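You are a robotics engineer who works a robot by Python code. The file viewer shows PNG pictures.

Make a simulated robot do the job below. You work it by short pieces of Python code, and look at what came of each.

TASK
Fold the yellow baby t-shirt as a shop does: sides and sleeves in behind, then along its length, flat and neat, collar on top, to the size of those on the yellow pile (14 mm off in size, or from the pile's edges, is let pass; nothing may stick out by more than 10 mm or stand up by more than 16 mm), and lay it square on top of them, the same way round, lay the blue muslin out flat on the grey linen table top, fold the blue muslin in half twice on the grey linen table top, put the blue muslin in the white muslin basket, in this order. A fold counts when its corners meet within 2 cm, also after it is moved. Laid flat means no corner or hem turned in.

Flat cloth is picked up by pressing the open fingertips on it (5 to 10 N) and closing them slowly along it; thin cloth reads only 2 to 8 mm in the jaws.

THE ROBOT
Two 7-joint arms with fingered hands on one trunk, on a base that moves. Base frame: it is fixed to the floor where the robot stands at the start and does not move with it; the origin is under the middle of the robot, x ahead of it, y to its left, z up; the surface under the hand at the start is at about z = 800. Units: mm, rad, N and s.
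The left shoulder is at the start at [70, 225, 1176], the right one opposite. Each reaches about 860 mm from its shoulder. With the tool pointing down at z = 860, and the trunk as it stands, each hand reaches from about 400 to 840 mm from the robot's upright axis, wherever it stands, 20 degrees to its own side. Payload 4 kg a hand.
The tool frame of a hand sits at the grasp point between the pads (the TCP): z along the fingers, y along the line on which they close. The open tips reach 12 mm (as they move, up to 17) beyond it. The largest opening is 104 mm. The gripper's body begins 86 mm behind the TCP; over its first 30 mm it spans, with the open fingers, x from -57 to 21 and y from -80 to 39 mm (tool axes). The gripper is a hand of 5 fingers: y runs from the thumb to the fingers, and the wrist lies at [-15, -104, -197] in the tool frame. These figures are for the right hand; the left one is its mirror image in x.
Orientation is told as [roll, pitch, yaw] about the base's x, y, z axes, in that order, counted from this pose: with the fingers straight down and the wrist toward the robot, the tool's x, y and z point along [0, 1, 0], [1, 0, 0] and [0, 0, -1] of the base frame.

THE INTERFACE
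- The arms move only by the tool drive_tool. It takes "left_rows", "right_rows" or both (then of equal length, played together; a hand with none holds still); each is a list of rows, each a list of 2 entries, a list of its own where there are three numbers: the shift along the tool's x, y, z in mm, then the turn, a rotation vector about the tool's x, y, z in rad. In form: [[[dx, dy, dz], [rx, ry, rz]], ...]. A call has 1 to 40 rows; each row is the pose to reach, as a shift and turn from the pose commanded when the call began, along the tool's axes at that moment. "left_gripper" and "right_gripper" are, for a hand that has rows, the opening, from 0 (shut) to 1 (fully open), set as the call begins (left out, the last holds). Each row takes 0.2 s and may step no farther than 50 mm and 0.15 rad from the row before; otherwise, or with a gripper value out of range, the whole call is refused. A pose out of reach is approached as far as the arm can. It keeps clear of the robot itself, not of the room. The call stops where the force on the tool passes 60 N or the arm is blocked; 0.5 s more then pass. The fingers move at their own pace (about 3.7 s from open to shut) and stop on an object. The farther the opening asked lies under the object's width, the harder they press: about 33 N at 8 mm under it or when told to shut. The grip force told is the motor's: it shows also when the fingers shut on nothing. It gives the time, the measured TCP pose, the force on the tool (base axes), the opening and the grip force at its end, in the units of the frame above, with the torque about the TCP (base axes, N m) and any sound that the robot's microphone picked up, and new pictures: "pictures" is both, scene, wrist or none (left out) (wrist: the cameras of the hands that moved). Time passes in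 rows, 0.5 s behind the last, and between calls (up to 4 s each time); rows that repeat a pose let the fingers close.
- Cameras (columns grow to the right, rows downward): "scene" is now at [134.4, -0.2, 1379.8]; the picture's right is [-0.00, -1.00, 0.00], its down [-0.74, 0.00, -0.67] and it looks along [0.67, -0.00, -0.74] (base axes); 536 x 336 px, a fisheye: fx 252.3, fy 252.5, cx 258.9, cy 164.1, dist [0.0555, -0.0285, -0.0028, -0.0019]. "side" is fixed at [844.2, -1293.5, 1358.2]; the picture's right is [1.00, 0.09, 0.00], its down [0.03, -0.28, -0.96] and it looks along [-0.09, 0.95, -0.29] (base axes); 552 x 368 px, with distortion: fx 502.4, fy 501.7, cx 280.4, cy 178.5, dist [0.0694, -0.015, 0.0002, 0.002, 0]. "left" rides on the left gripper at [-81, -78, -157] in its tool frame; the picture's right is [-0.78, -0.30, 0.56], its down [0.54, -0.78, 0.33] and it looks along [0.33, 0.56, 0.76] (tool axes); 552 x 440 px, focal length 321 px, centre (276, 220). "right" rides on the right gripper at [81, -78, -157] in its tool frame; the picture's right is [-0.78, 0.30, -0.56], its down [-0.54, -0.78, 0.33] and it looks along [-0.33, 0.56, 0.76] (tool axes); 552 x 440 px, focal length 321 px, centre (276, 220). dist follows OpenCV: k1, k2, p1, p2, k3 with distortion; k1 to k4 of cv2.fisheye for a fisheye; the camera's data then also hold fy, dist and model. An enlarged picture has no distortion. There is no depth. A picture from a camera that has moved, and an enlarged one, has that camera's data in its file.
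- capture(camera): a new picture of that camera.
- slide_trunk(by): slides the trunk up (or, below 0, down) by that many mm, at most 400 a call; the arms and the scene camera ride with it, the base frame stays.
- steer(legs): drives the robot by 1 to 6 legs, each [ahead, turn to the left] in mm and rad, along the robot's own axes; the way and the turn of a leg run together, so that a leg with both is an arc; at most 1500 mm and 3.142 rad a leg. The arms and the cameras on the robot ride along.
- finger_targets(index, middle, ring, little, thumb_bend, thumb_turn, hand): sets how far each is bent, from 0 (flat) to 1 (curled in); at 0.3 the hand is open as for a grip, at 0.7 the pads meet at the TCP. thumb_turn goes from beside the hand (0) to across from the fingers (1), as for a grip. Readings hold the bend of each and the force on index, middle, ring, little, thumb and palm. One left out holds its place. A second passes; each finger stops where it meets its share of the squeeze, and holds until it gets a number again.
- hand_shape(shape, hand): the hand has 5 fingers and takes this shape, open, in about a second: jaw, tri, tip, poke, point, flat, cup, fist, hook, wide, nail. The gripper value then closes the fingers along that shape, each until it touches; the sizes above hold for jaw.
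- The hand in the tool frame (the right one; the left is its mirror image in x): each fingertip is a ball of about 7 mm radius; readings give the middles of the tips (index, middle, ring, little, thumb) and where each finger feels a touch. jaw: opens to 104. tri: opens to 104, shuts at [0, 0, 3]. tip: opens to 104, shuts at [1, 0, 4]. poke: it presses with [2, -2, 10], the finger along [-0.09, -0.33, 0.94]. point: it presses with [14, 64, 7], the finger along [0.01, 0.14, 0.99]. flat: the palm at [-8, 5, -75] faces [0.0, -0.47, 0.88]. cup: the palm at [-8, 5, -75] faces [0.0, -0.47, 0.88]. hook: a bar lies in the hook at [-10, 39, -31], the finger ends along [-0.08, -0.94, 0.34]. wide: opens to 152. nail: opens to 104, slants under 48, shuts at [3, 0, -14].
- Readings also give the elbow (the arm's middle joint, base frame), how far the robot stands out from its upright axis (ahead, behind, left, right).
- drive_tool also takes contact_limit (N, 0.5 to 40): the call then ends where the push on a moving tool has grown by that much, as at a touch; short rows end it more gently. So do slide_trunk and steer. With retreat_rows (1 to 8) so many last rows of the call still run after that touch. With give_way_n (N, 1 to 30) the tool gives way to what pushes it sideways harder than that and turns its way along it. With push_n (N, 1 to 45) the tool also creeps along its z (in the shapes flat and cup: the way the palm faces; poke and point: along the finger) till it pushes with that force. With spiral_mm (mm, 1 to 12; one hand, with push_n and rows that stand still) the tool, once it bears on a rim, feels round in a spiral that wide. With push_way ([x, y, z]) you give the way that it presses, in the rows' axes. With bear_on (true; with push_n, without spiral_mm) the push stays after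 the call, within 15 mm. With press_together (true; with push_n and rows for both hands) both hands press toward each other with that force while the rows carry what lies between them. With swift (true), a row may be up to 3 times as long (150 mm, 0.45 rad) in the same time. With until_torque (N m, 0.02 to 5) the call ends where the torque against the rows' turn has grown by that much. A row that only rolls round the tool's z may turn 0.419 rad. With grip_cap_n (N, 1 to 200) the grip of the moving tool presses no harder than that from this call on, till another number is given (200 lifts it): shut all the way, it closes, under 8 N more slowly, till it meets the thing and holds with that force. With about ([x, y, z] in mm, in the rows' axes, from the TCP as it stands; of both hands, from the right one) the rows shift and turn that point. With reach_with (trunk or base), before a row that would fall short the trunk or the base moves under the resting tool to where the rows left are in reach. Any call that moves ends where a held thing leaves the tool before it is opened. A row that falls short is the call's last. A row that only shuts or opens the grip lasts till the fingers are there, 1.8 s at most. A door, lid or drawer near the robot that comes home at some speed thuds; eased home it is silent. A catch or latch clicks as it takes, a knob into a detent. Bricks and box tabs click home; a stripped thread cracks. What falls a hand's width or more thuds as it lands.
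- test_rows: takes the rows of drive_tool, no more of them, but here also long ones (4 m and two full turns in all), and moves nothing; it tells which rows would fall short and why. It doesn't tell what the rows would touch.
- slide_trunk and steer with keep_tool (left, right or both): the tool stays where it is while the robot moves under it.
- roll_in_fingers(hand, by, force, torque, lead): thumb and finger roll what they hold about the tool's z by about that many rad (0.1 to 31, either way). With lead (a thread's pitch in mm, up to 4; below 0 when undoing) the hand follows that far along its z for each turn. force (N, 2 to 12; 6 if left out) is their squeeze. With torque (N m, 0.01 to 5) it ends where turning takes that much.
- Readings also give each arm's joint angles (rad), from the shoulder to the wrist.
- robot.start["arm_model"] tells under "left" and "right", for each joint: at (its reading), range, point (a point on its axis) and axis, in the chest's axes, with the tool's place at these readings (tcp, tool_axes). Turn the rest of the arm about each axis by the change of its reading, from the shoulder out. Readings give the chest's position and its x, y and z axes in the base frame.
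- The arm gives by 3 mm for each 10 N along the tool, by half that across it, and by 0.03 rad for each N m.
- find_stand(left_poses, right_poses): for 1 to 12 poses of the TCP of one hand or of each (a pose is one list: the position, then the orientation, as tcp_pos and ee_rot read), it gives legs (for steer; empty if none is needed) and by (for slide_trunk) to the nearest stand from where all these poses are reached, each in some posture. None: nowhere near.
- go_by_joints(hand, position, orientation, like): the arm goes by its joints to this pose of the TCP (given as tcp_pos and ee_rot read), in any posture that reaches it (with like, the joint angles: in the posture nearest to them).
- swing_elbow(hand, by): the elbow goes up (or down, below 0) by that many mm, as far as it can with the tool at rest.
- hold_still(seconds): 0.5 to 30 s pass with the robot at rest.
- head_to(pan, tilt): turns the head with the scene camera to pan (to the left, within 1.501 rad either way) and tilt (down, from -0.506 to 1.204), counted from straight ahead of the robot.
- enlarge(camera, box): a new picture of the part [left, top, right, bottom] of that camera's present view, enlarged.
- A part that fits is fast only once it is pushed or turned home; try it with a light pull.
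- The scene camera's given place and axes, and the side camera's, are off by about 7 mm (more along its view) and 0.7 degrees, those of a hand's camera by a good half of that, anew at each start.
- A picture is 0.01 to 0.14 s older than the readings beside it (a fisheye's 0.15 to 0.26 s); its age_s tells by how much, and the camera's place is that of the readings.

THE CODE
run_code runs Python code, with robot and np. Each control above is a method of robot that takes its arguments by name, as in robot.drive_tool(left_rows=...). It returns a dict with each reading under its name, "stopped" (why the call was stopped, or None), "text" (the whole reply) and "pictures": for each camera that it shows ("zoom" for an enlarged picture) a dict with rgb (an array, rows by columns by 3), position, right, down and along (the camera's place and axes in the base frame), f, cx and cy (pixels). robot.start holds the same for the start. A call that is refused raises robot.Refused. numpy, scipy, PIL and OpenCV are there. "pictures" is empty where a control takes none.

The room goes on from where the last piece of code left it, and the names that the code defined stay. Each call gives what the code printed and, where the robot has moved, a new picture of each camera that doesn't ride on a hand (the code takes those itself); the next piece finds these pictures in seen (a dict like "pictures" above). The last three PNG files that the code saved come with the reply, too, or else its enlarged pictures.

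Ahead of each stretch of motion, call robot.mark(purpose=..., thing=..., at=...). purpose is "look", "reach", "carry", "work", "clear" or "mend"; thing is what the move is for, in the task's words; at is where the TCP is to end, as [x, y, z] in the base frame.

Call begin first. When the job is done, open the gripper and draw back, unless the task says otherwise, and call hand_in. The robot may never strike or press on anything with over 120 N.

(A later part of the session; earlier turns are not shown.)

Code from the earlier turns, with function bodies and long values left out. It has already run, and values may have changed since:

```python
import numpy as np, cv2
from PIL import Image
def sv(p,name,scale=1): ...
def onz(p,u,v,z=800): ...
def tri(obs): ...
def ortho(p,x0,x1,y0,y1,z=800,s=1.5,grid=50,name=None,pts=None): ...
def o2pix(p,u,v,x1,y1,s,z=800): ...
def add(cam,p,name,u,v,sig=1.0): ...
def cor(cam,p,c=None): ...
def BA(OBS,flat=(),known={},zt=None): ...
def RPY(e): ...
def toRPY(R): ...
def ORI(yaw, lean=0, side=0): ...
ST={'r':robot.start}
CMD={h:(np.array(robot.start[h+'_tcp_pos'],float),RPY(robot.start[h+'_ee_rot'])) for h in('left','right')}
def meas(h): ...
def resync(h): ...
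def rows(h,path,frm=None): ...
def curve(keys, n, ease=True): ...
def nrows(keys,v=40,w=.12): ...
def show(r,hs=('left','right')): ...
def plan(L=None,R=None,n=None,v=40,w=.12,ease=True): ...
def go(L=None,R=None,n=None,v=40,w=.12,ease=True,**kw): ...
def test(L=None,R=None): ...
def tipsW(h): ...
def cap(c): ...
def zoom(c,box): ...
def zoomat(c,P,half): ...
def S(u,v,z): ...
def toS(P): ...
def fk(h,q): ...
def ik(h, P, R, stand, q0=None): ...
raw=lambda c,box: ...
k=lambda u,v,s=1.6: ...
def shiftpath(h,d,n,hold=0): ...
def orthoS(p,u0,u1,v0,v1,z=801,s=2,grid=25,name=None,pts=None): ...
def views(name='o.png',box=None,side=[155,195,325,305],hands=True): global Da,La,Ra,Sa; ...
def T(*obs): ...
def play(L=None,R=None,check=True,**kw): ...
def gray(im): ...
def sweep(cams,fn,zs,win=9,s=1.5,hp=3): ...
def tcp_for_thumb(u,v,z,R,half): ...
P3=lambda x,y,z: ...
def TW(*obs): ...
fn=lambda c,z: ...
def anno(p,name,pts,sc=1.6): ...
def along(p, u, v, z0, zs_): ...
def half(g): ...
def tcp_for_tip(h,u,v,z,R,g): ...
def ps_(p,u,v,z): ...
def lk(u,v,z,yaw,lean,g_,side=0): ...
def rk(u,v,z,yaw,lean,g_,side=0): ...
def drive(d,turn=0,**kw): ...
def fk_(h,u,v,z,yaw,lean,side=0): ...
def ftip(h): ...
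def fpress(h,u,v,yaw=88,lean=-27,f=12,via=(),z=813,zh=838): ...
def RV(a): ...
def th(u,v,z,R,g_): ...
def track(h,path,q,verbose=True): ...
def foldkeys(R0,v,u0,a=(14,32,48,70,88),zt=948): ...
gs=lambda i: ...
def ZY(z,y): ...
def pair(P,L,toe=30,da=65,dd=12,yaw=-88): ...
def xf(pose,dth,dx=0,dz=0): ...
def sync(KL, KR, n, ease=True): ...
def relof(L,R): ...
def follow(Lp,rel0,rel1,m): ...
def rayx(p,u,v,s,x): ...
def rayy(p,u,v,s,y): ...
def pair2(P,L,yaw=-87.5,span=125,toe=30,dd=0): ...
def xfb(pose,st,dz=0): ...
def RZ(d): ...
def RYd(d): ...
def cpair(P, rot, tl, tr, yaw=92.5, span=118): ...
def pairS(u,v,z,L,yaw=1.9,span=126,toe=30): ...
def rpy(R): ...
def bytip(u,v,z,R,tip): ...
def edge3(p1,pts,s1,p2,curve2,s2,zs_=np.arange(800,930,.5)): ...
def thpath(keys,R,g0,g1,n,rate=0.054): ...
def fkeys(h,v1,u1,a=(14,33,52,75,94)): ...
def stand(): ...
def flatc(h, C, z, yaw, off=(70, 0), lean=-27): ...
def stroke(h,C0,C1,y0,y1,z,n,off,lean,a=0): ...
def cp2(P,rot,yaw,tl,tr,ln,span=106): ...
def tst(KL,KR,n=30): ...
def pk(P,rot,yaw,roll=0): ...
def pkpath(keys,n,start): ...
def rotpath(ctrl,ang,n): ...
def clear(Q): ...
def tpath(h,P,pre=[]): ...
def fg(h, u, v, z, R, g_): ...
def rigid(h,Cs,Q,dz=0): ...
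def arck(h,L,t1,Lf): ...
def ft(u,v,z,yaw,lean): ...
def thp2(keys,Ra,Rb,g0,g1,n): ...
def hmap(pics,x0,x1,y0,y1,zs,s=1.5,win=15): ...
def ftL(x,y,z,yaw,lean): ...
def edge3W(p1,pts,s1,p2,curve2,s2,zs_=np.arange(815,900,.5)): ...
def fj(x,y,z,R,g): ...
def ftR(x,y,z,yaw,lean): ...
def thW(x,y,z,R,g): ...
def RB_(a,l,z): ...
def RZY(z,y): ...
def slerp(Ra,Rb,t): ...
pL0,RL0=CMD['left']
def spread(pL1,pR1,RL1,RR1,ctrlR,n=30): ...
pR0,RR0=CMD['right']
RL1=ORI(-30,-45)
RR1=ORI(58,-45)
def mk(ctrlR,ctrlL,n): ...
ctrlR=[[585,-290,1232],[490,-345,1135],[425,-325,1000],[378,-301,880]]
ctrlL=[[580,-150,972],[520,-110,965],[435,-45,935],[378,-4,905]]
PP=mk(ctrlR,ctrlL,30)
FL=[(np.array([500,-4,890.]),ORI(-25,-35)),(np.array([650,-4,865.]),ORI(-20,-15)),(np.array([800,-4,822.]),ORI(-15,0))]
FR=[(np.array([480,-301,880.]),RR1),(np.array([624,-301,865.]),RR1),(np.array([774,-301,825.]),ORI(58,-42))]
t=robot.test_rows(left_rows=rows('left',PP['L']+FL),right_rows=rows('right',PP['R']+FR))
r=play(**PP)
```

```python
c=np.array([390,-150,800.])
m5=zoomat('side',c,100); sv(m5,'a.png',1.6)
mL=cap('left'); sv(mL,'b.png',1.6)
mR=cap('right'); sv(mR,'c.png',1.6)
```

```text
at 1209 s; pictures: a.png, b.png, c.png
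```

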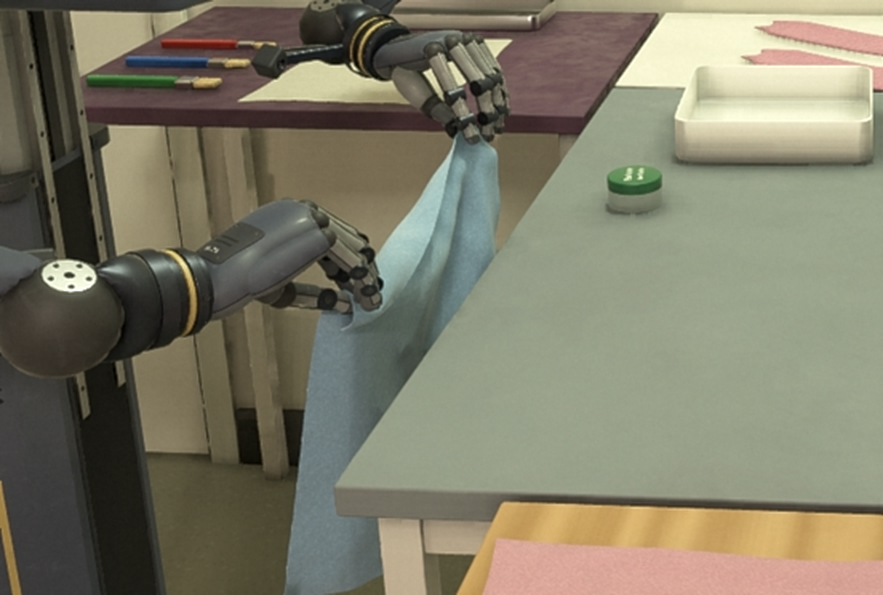

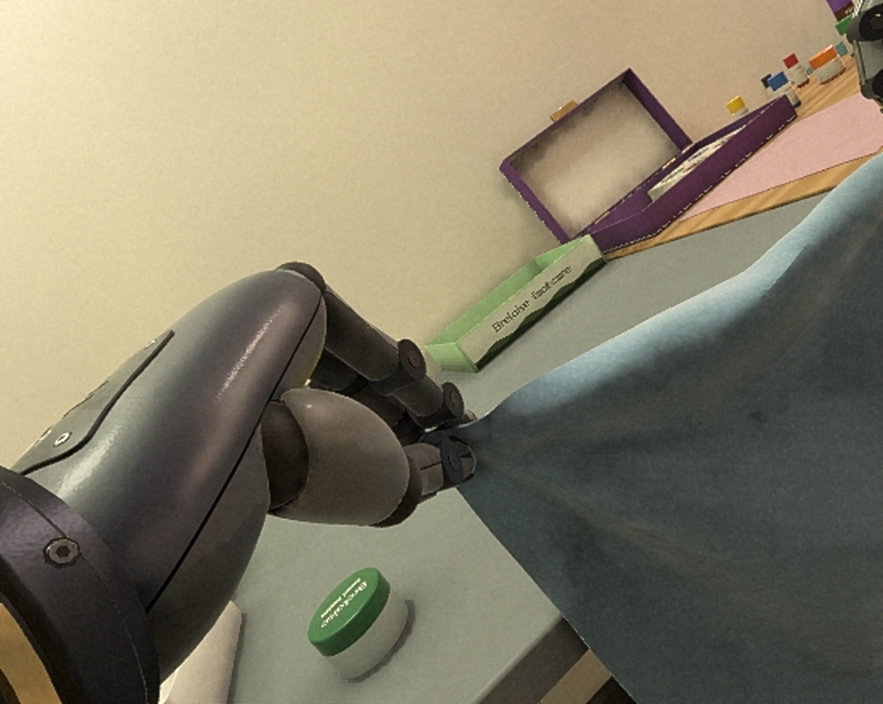

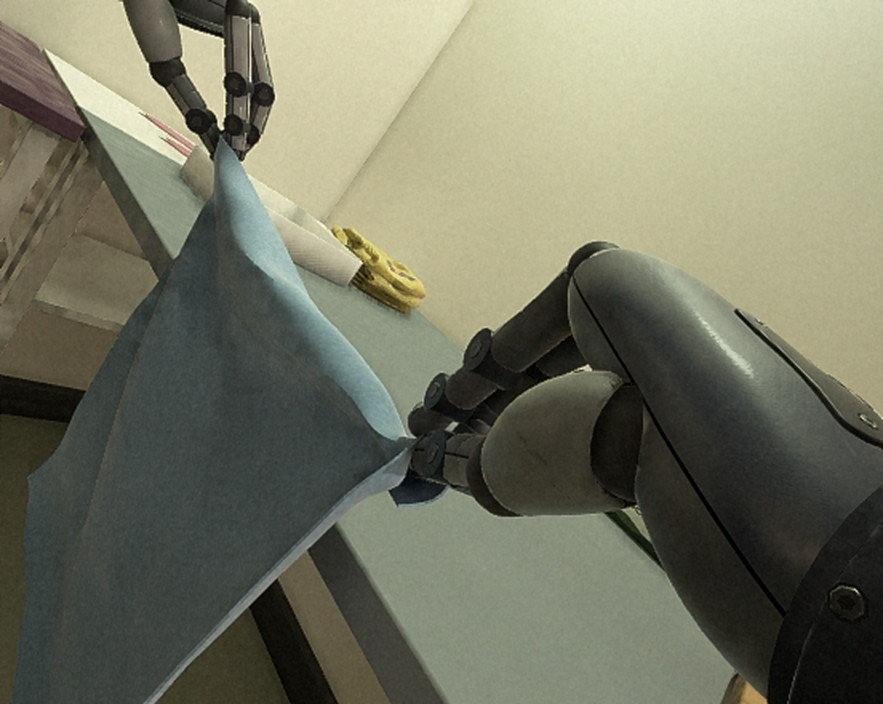

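```python
KL=[(np.array([490,-2,895.]),ORI(-25,-35)),(np.array([640,-1,880.]),ORI(-18,-12)),(np.array([775,-1,868.]),ORI(-10,5))]
KR=[(np.array([470,-302,880.]),RR1),(np.array([614,-303,875.]),ORI(60,-45)),(np.array([749,-303,866.]),ORI(62,-45))]
PP=sync(KL,KR,26)
print([round(float(np.linalg.norm(a[0]-b[0]))) for a,b in zip(PP['L'],PP['R'])][::3])
robot.mark(purpose='work',thing='blue muslin',at=[749,-303,866])
r=play(**PP); print(r['right_elbow'],r['right_joint angles'],r['left_elbow'],r['chest position'])
c=np.array([630,-150,820.])
m5=zoomat('side',c,130); sv(m5,'a.png',1.6)
mS=zoomat('scene',c,95); ortho(mS,400,860,-380,80,803,1.9,50,'b.png')
mR=cap('right'); sv(mR,'c.png',1.6)
```

```text
[298, 299, 300, 302, 303, 303, 303, 303, 303]
t 1215.2 stopped None
  left [774.4, -1.9, 868.5] [-0.    0.09 -0.18] F [0.0, -0.3, -0.1] w 0.0 g 11.7 ff [0.0, 0.1, 0.0, 0.0, 0.0, 0.0]
  right [748.1, -302.6, 866.2] [-0.   -0.79  1.09] F [-1.3, -1.7, 0.6] w 0.0 g 11.9 ff [0.0, 0.0, 0.1, 0.0, 0.0, 0.0]
[362.0, -495.0, 1015.0] [0.574, 0.483, -0.457, 0.897, -0.955, 1.04, 1.395] [473.0, 227.0, 1173.0] [112.0, -127.4, 1254.0]
at 1215 s; pictures: scene, side, a.png, b.png, c.png
```

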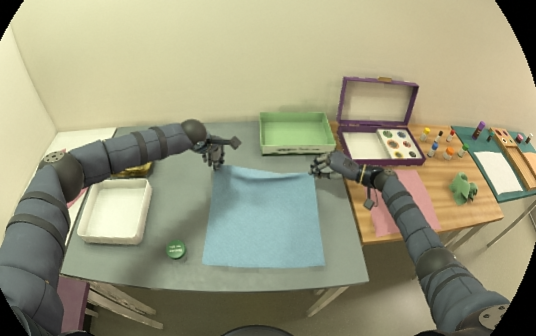

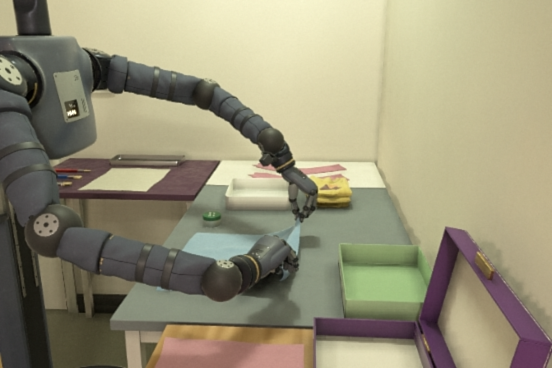

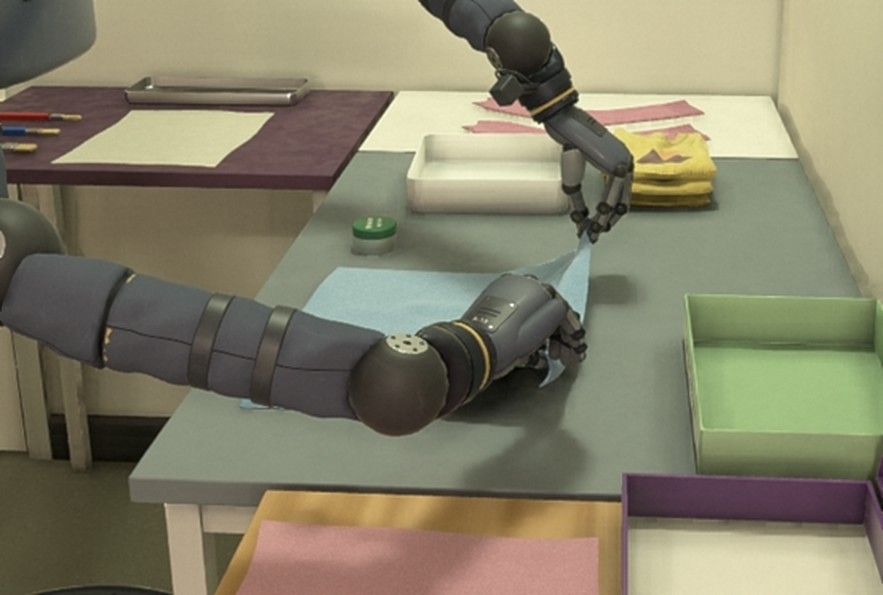

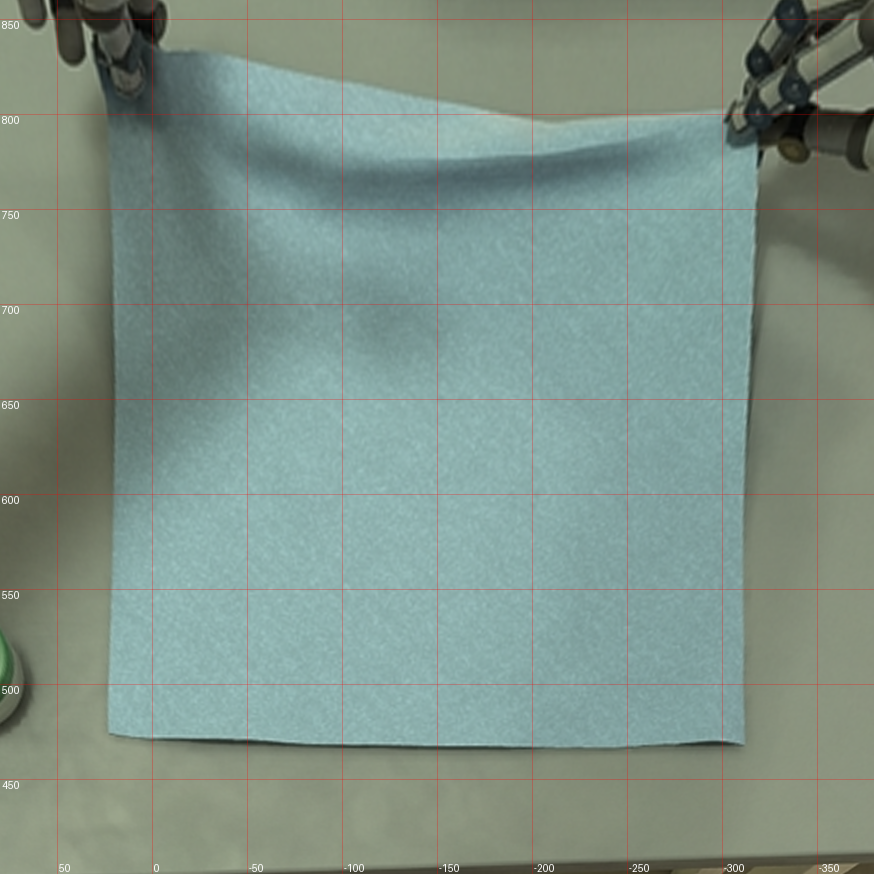

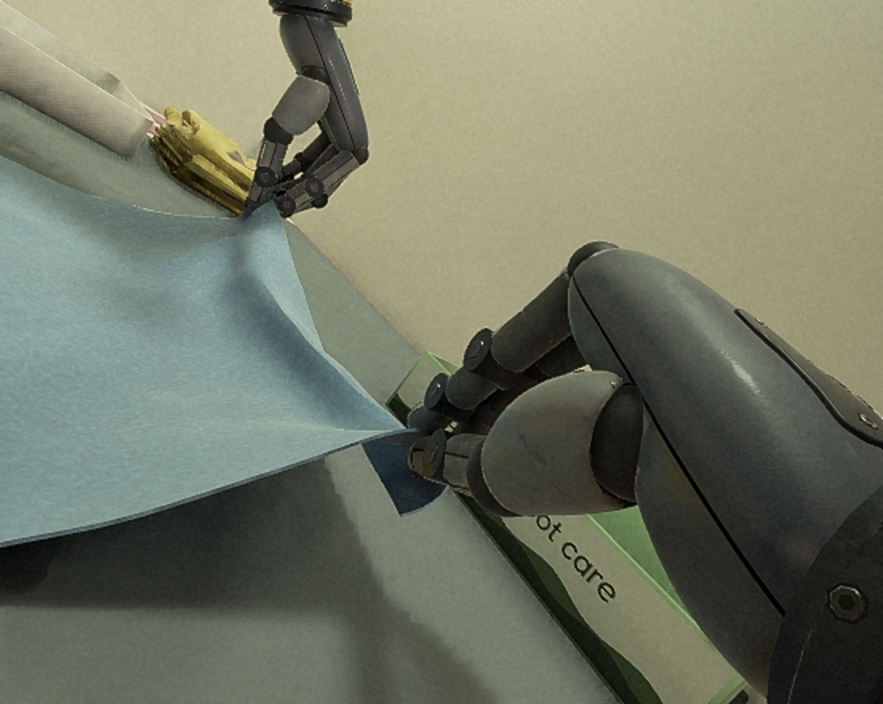

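```python
c=np.array([755,-290,850.])
m5=zoomat('side',c,40); sv(m5,'a.png',1.6)
mL=cap('left'); sv(mL,'b.png',1.6)
mR=zoomat('right',[750,-285,850],110); sv(mR,'c.png',1.6)
print(tipsW('right').round(0))
```

```text
[[ 746. -293.  866.]
 [ 760. -303.  865.]
 [ 773. -315.  866.]
 [ 782. -329.  875.]
 [ 747. -306.  859.]]
at 1215 s; pictures: a.png, b.png, c.png
```

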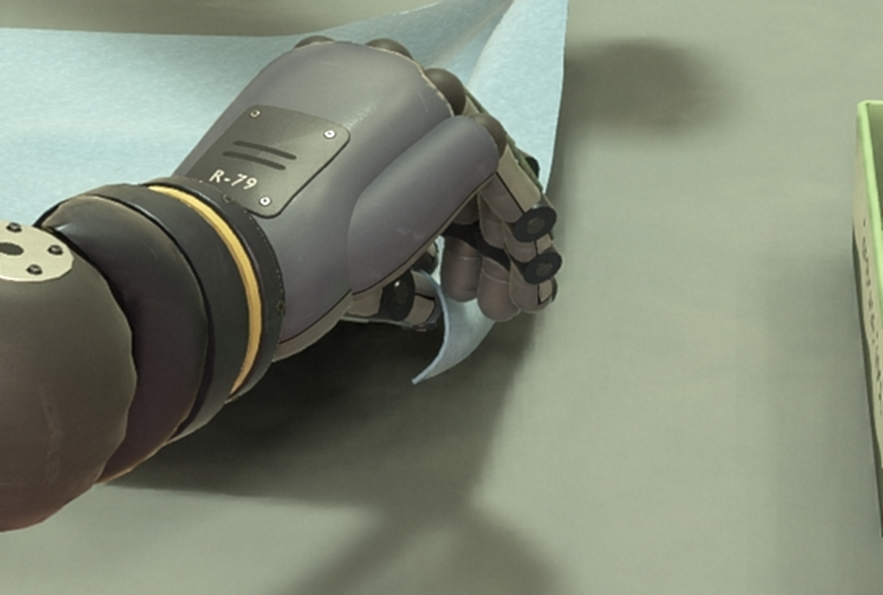

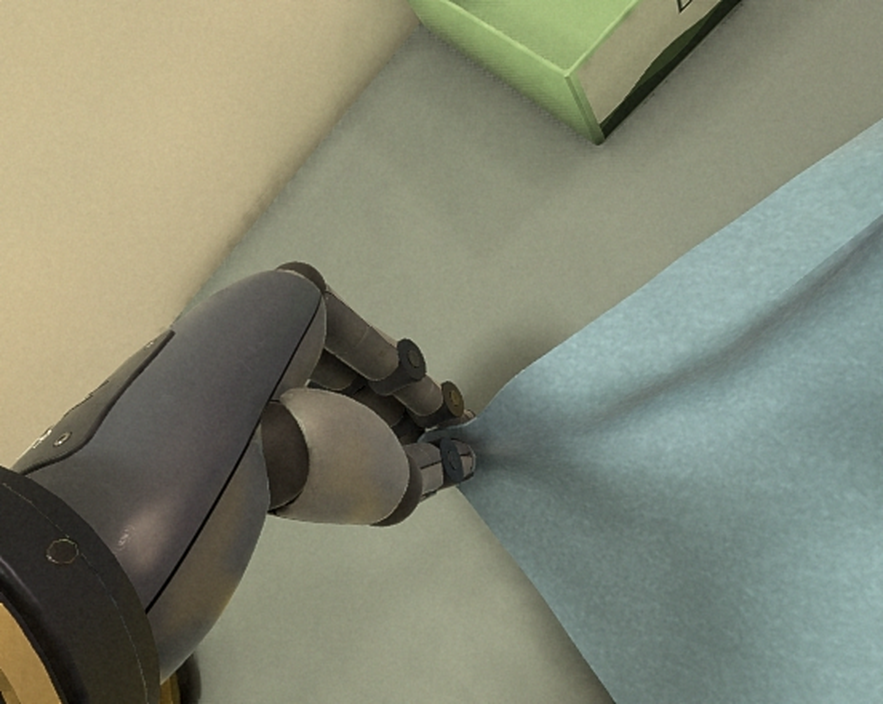

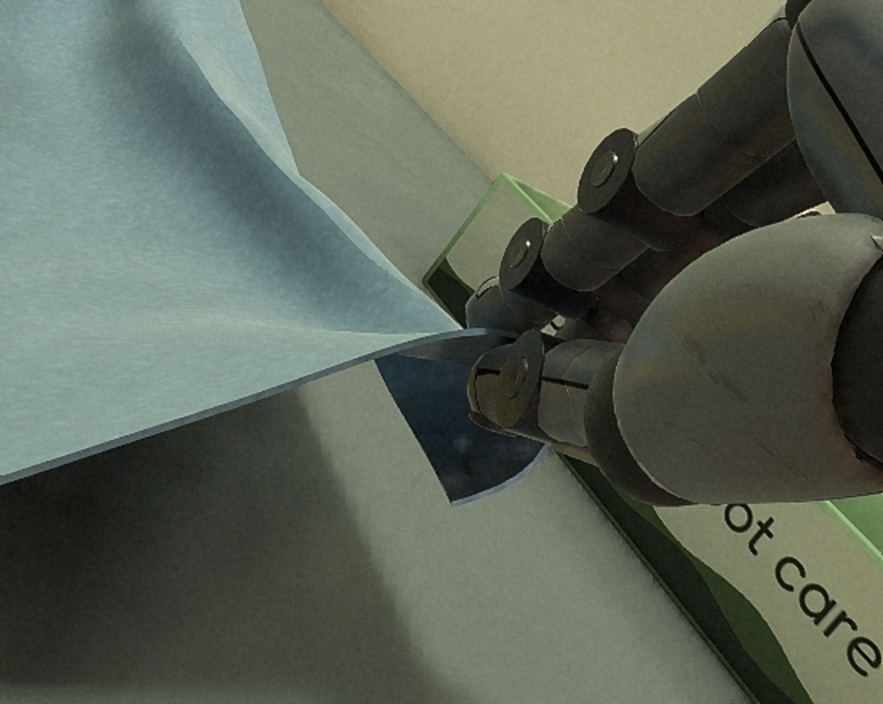

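```python
print(ST['r']['right_bend'])
robot.mark(purpose='work',thing='blue muslin',at=[749,-303,866])
r=robot.finger_targets(hand='right',middle=.5,ring=.5,little=.5); ST['r']=r; show(r,['right']); print(r['right_bend'])
m5=zoomat('side',c,40); sv(m5,'a.png',1.6)
mS=zoomat('scene',[760,-250,850],45); sv(mS,'b.png',1.6)
mR=zoomat('right',[750,-285,850],110); sv(mR,'c.png',1.6)
```

```text
[0.68, 0.71, 0.72, 0.72, 0.7, 1.0]
t 1216.8 stopped None
  right [748.6, -302.7, 865.9] [-0.   -0.79  1.09] F [-1.2, -1.5, 0.3] w 0.0 g 0.0 ff [0.0, 0.0, 0.0, 0.0, 0.0, 0.1]
[0.67, 0.6, 0.67, 0.62, 0.7, 1.0]
at 1217 s; pictures: scene, side, a.png, b.png, c.png
```

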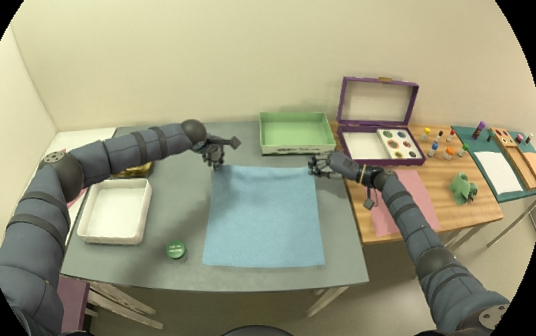

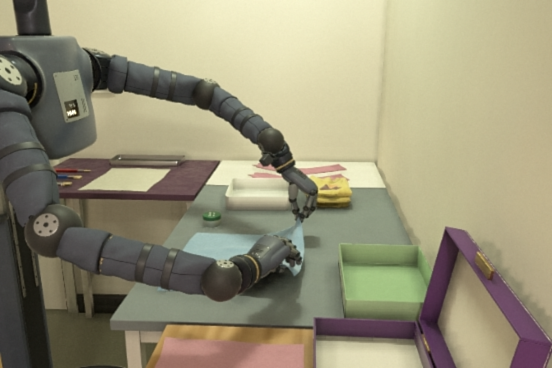

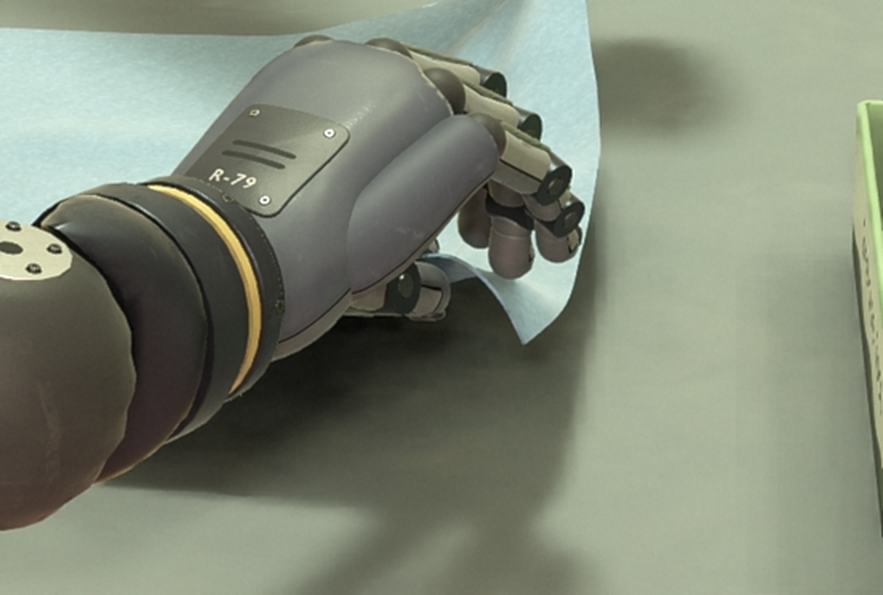

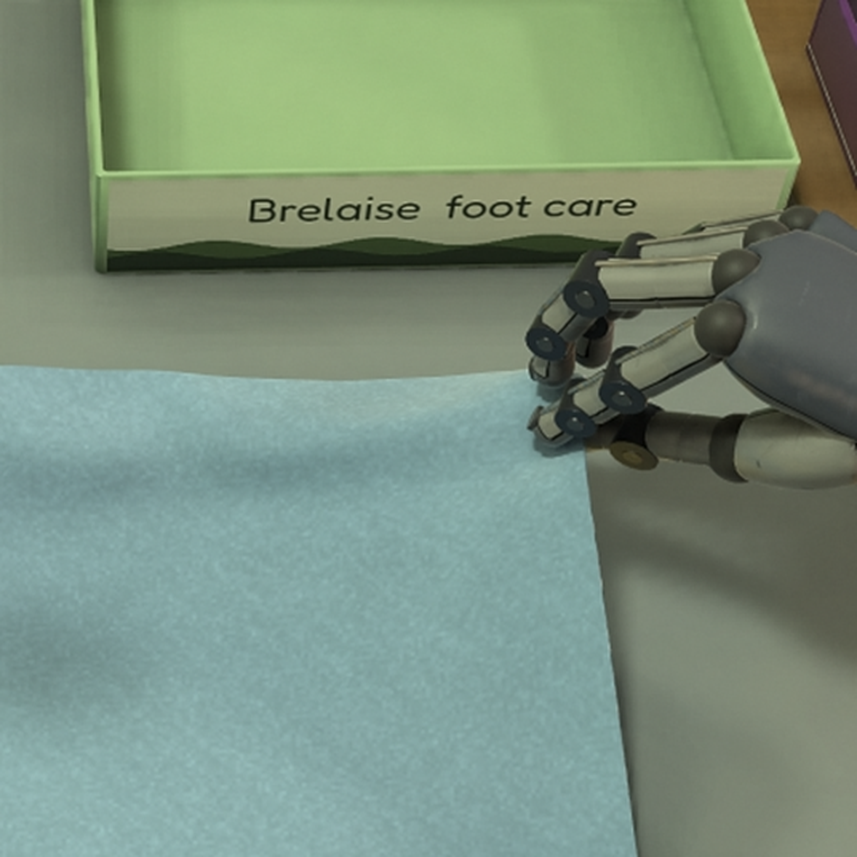

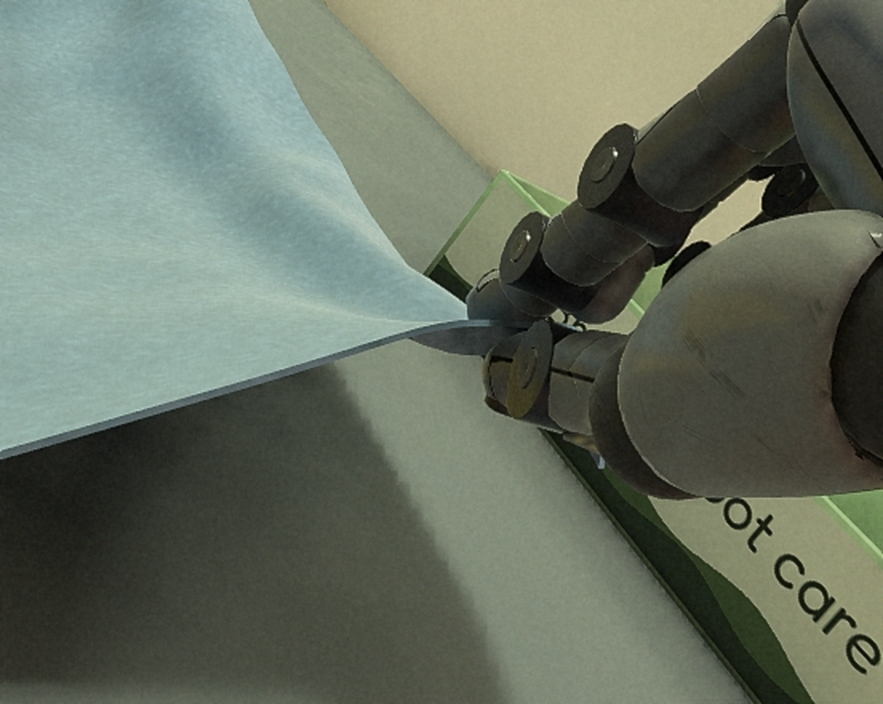

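```python
KL=[(np.array([786,0,845.]),ORI(-8,10)),(np.array([791,1,819.]),ORI(-6,15))]
KR=[(np.array([759,-303,845.]),ORI(62,-45)),(np.array([763,-303,822.]),ORI(62,-45))]
robot.mark(purpose='work',thing='blue muslin',at=[763,-303,822])
r=play(**sync(KL,KR,7))
m5=zoomat('side',[770,-200,820],70); sv(m5,'a.png',1.6)
mS=zoomat('scene',[630,-150,810],95); ortho(mS,400,860,-380,80,803,1.9,50,'b.png')
mL=zoomat('left',[780,-20,810],130); sv(mL,'c.png',1.6)
```

```text
t 1218.8 stopped None
  left [791.0, 1.3, 819.0] [ 0.    0.26 -0.11] F [0.8, 0.3, 1.9] w 0.0 g 11.9 ff [0.0, 0.0, 0.0, 0.0, 0.0, 0.1]
  right [762.6, -302.6, 822.2] [-0.   -0.79  1.09] F [-0.7, -1.6, -0.8] w 0.0 g 0.0 ff [0.0, 0.0, 0.0, 0.1, 0.0, 0.0]
at 1219 s; pictures: scene, side, a.png, b.png, c.png
```

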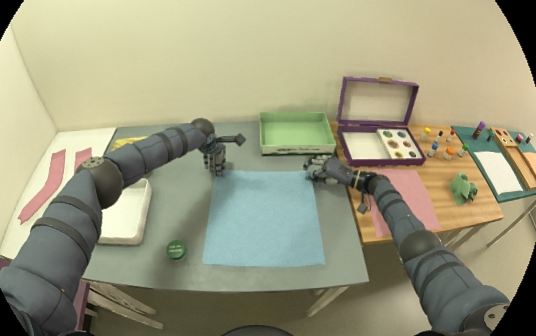

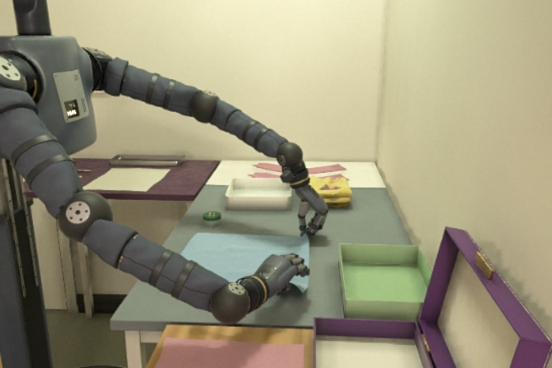

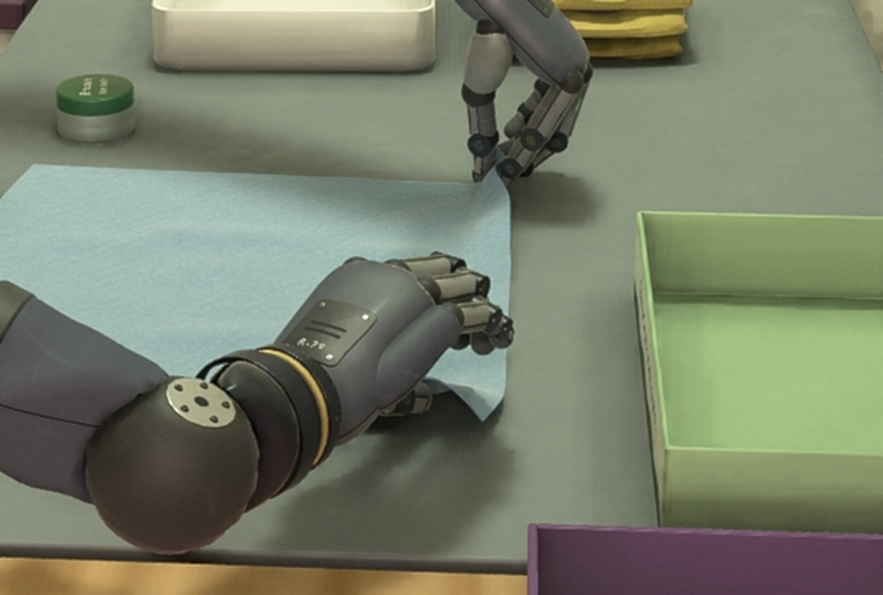

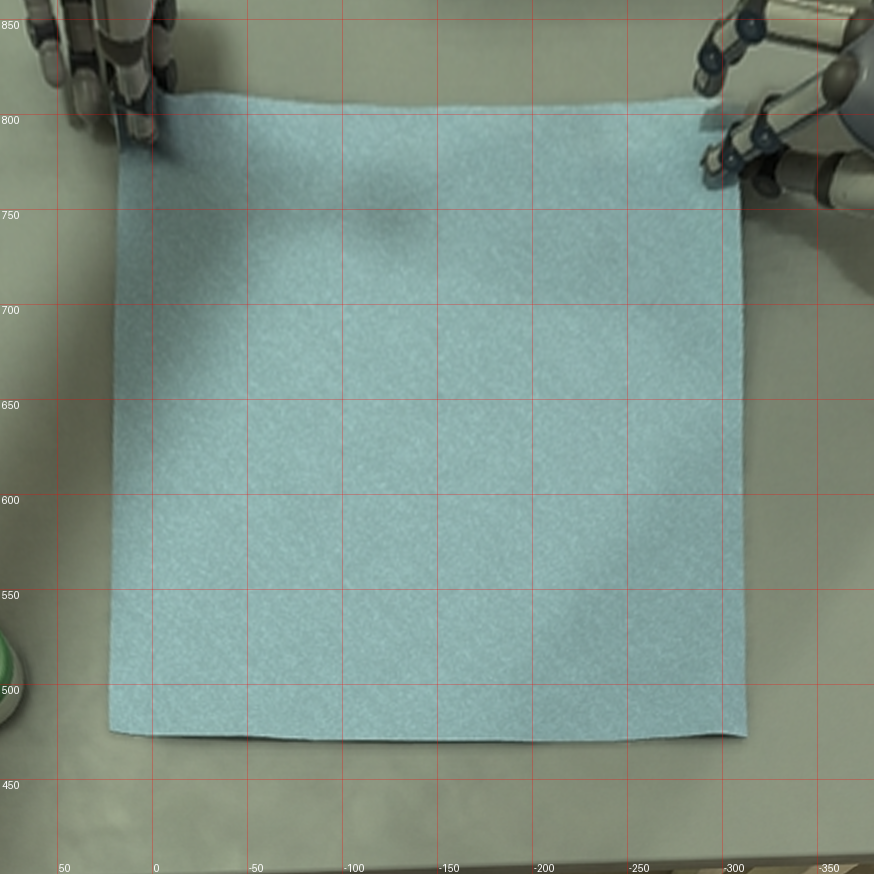

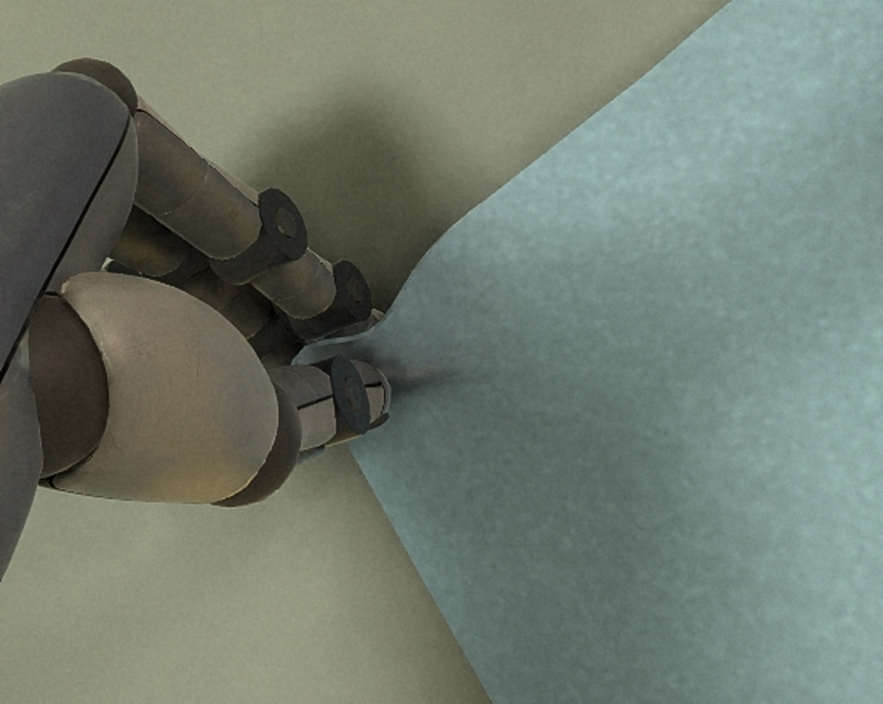

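```python
pl,Rl=CMD['left']; pr,Rr=CMD['right']
robot.mark(purpose='clear',thing='blue muslin',at=[775,-290,880])
PL=curve([CMD['left'],(pl+[8,0,5],Rl),(pl+[16,1,14],Rl)],5)
PR=curve([CMD['right'],(pr+[2,4,6],Rr),(pr+[-3,-8,9],Rr)],5)
r=play(L=PL,R=PR,lg=.32,rg=.32,quiet=True)
RpL=ORI(-12,0); RpR=ORI(12,0)
KL=[(pl+[22,2,35],ORI(-7,12)),(np.array([800,0,880.]),ORI(-10,5)),(np.array([777,-3,880.]),RpL)]
KR=[(pr+[-12,-30,14],ORI(60,-38)),(np.array([755,-330,875.]),ORI(40,-20)),(np.array([777,-290,880.]),RpR)]
r=play(**sync(KL,KR,14))
m5=zoomat('side',[640,-150,810],130); sv(m5,'a.png',1.6)
mS=zoomat('scene',[630,-150,810],95); ortho(mS,400,860,-380,80,803,1.9,50,'b.png')
mL=zoomat('left',[780,-20,810],130); mR=zoomat('right',[780,-280,810],130)
Image.fromarray(np.hstack([ortho(mL,700,850,-70,50,803,4,0),ortho(mR,700,850,-350,-230,803,4,0)])).save('c.png')
```

```text
t 1225.5 stopped None
  left [777.3, -2.2, 879.3] [ 0.    0.   -0.21] F [1.5, -0.4, 0.7] w 33.2 g 0.1 ff [0.0, 0.1, 0.1, 0.0, 0.1, 0.0]
  right [777.0, -289.4, 880.2] [0.   0.   0.21] F [-0.5, -0.1, 0.5] w 35.3 g 0.1 ff [0.0, 0.1, 0.0, 0.0, 0.1, 0.0]
at 1226 s; pictures: scene, side, a.png, b.png, c.png
```

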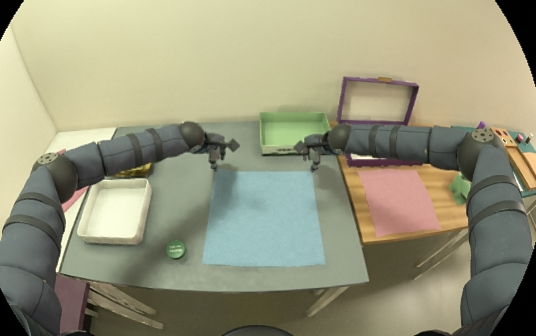

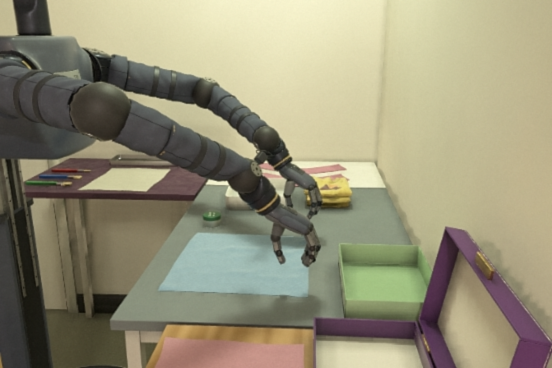

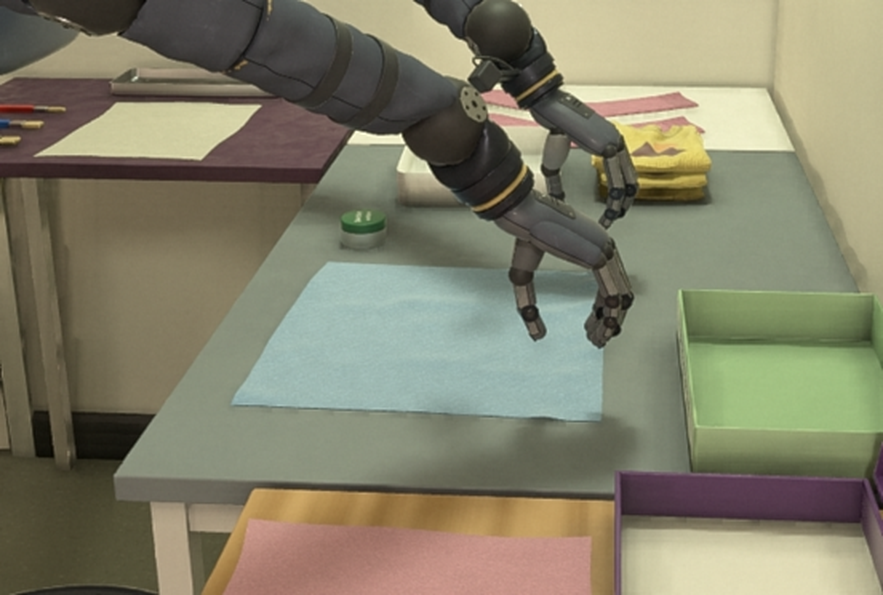

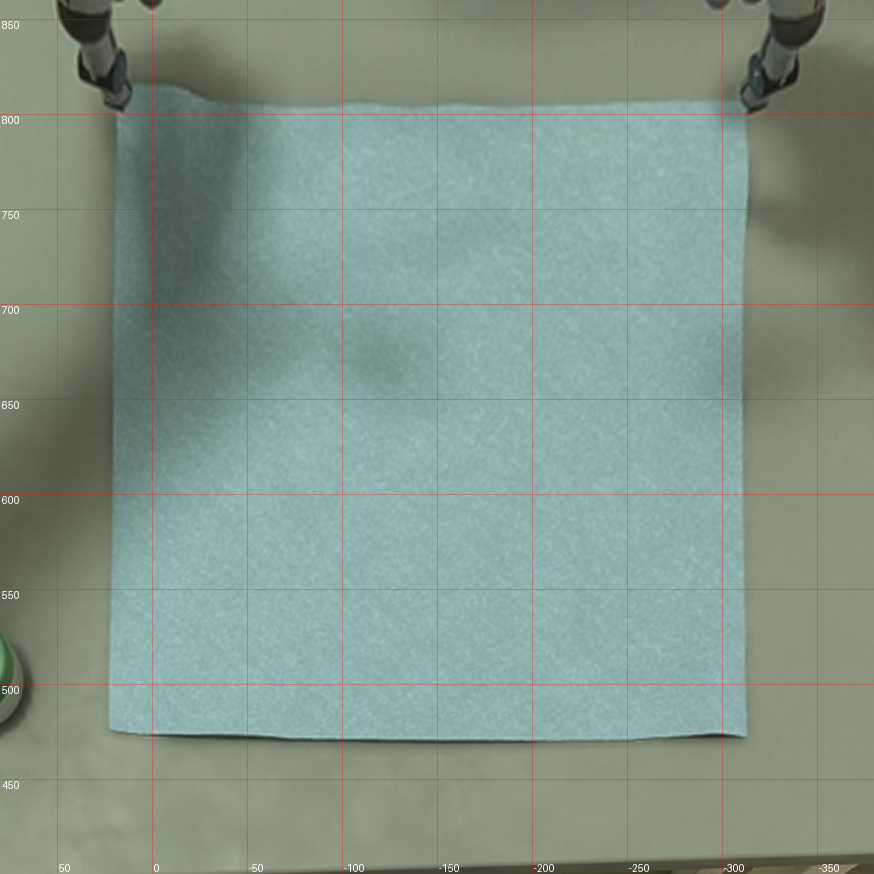

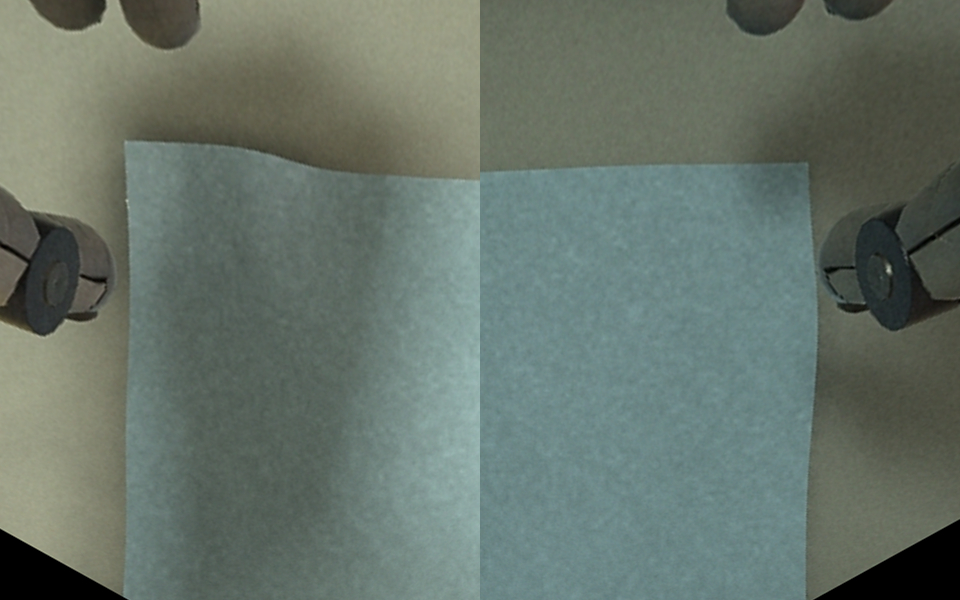

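```python
ims=[zoomat('scene',c,16)['rgb'] for c in ([810,15,803],[808,-310,803],[477,20,803],[473,-310,803])]
Image.fromarray(np.vstack([np.hstack(ims[:2]),np.hstack(ims[2:])])).save('a.png')
sv(zoomat('left',[805,0,805],60),'b.png',1.5)
sv(zoomat('side',[790,0,805],28),'c.png',1.5)
```

```text
at 1226 s; pictures: a.png, b.png, c.png
```

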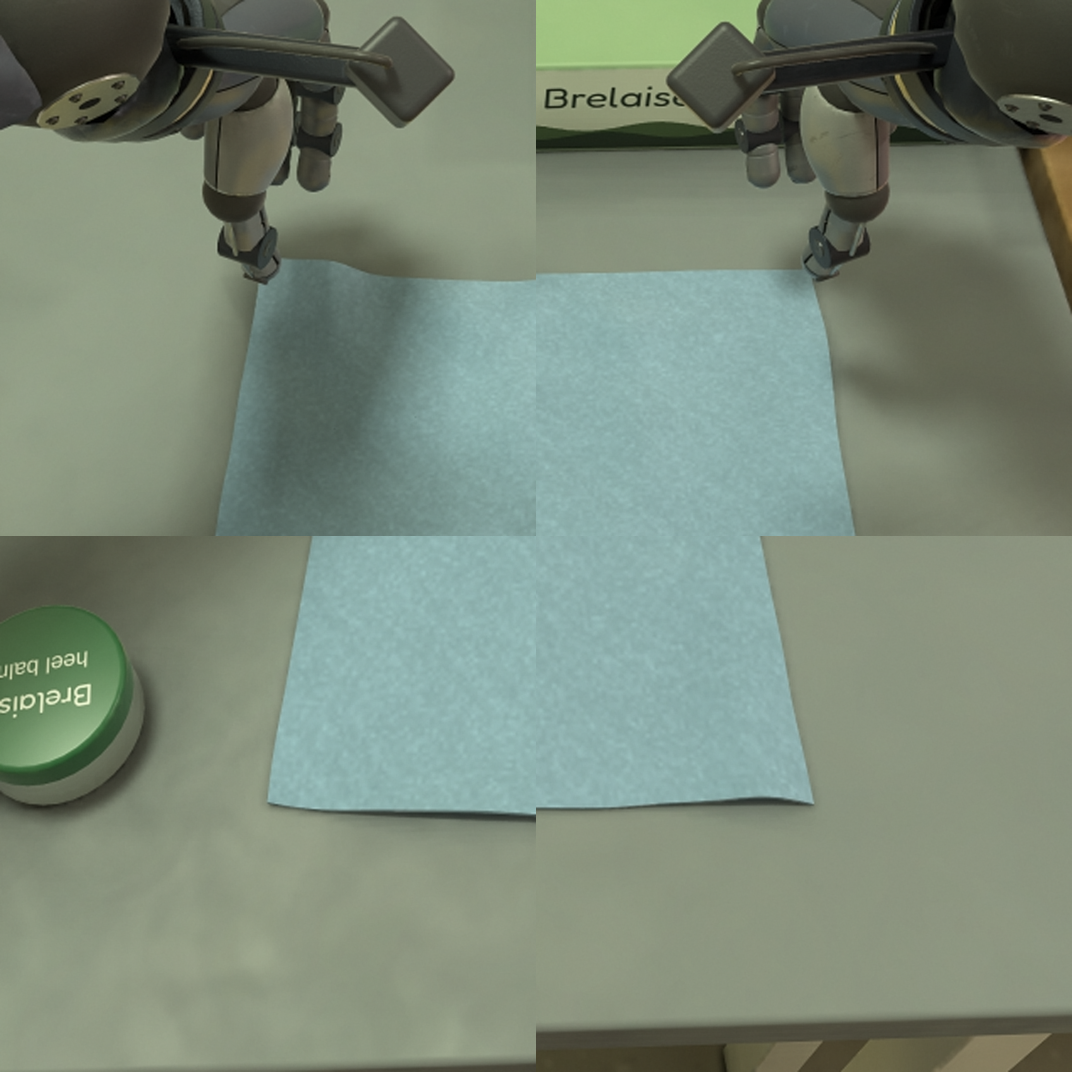

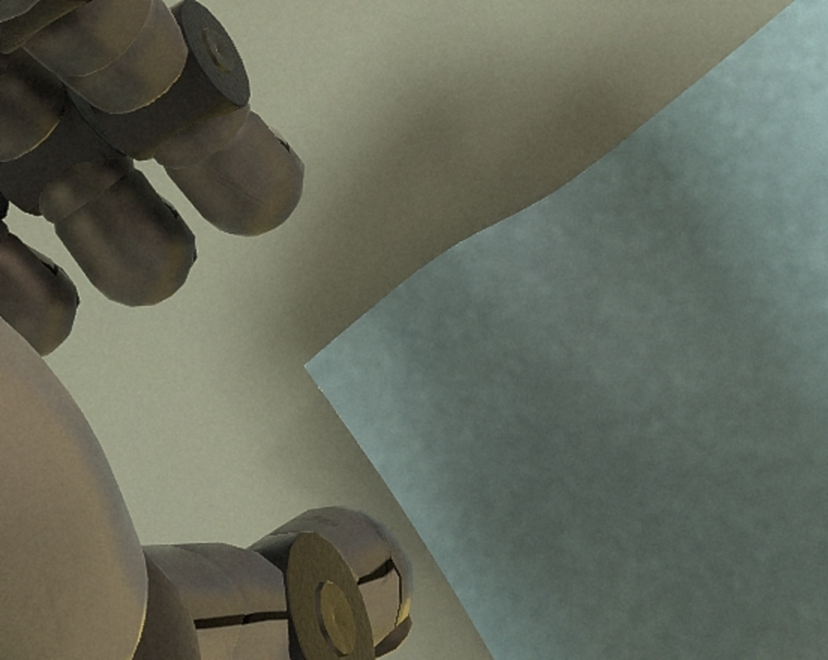

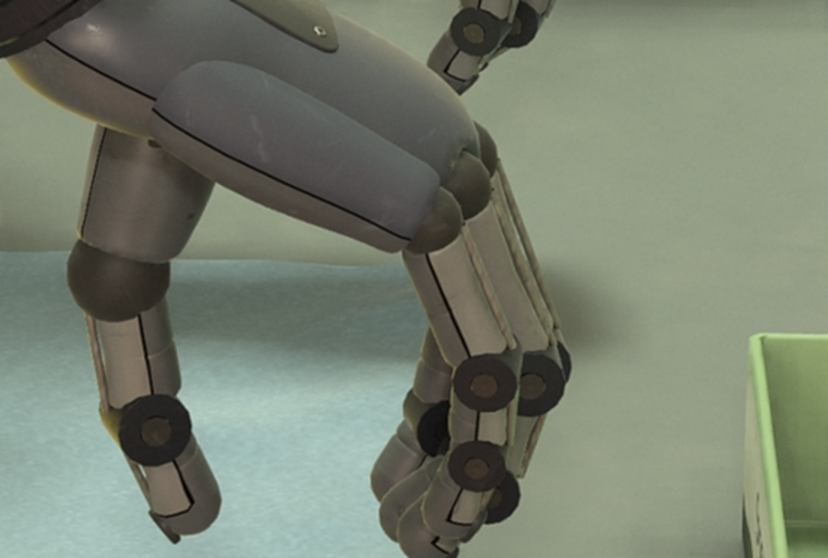

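```python
gL=np.array([780,-4,816.]); gR=np.array([778,-289,816.])
robot.mark(purpose='reach',thing='blue muslin',at=[778,-289,813])
r=play(**sync([(gL+[0,0,25],RpL),(gL,RpL)],[(gR+[0,0,25],RpR),(gR,RpR)],6),quiet=True)
r=play(L=[CMD['left']]*3,R=[CMD['right']]*3,push_n=8)
print(tipsW('left').round(0),tipsW('right').round(0))
mL=zoomat('left',gL,100); mR=zoomat('right',gR,100); Image.fromarray(np.hstack([mL['rgb'],mR['rgb']])).save('a.png')
```

```text
t 1228.4 stopped None
  left [779.9, -3.8, 812.9] [ 0.    0.   -0.21] F [0.4, -0.3, 5.4] w 33.2 g 0.0 ff [0.0, 0.0, 0.1, 0.0, 0.1, 0.1]
  right [778.0, -288.0, 811.3] [ 0.   -0.    0.21] F [1.4, 0.2, 4.2] w 32.9 g 6.7 ff [0.1, 0.0, 0.0, 0.0, 0.1, 0.0]
[[803. -15. 809.]
 [806.   2. 809.]
 [809.  18. 812.]
 [814.  34. 825.]
 [755.   2. 810.]] [[ 797. -278.  808.]
 [ 802. -294.  808.]
 [ 804. -310.  811.]
 [ 808. -325.  823.]
 [ 761. -292.  811.]]
at 1229 s; pictures: scene, side, a.png
```

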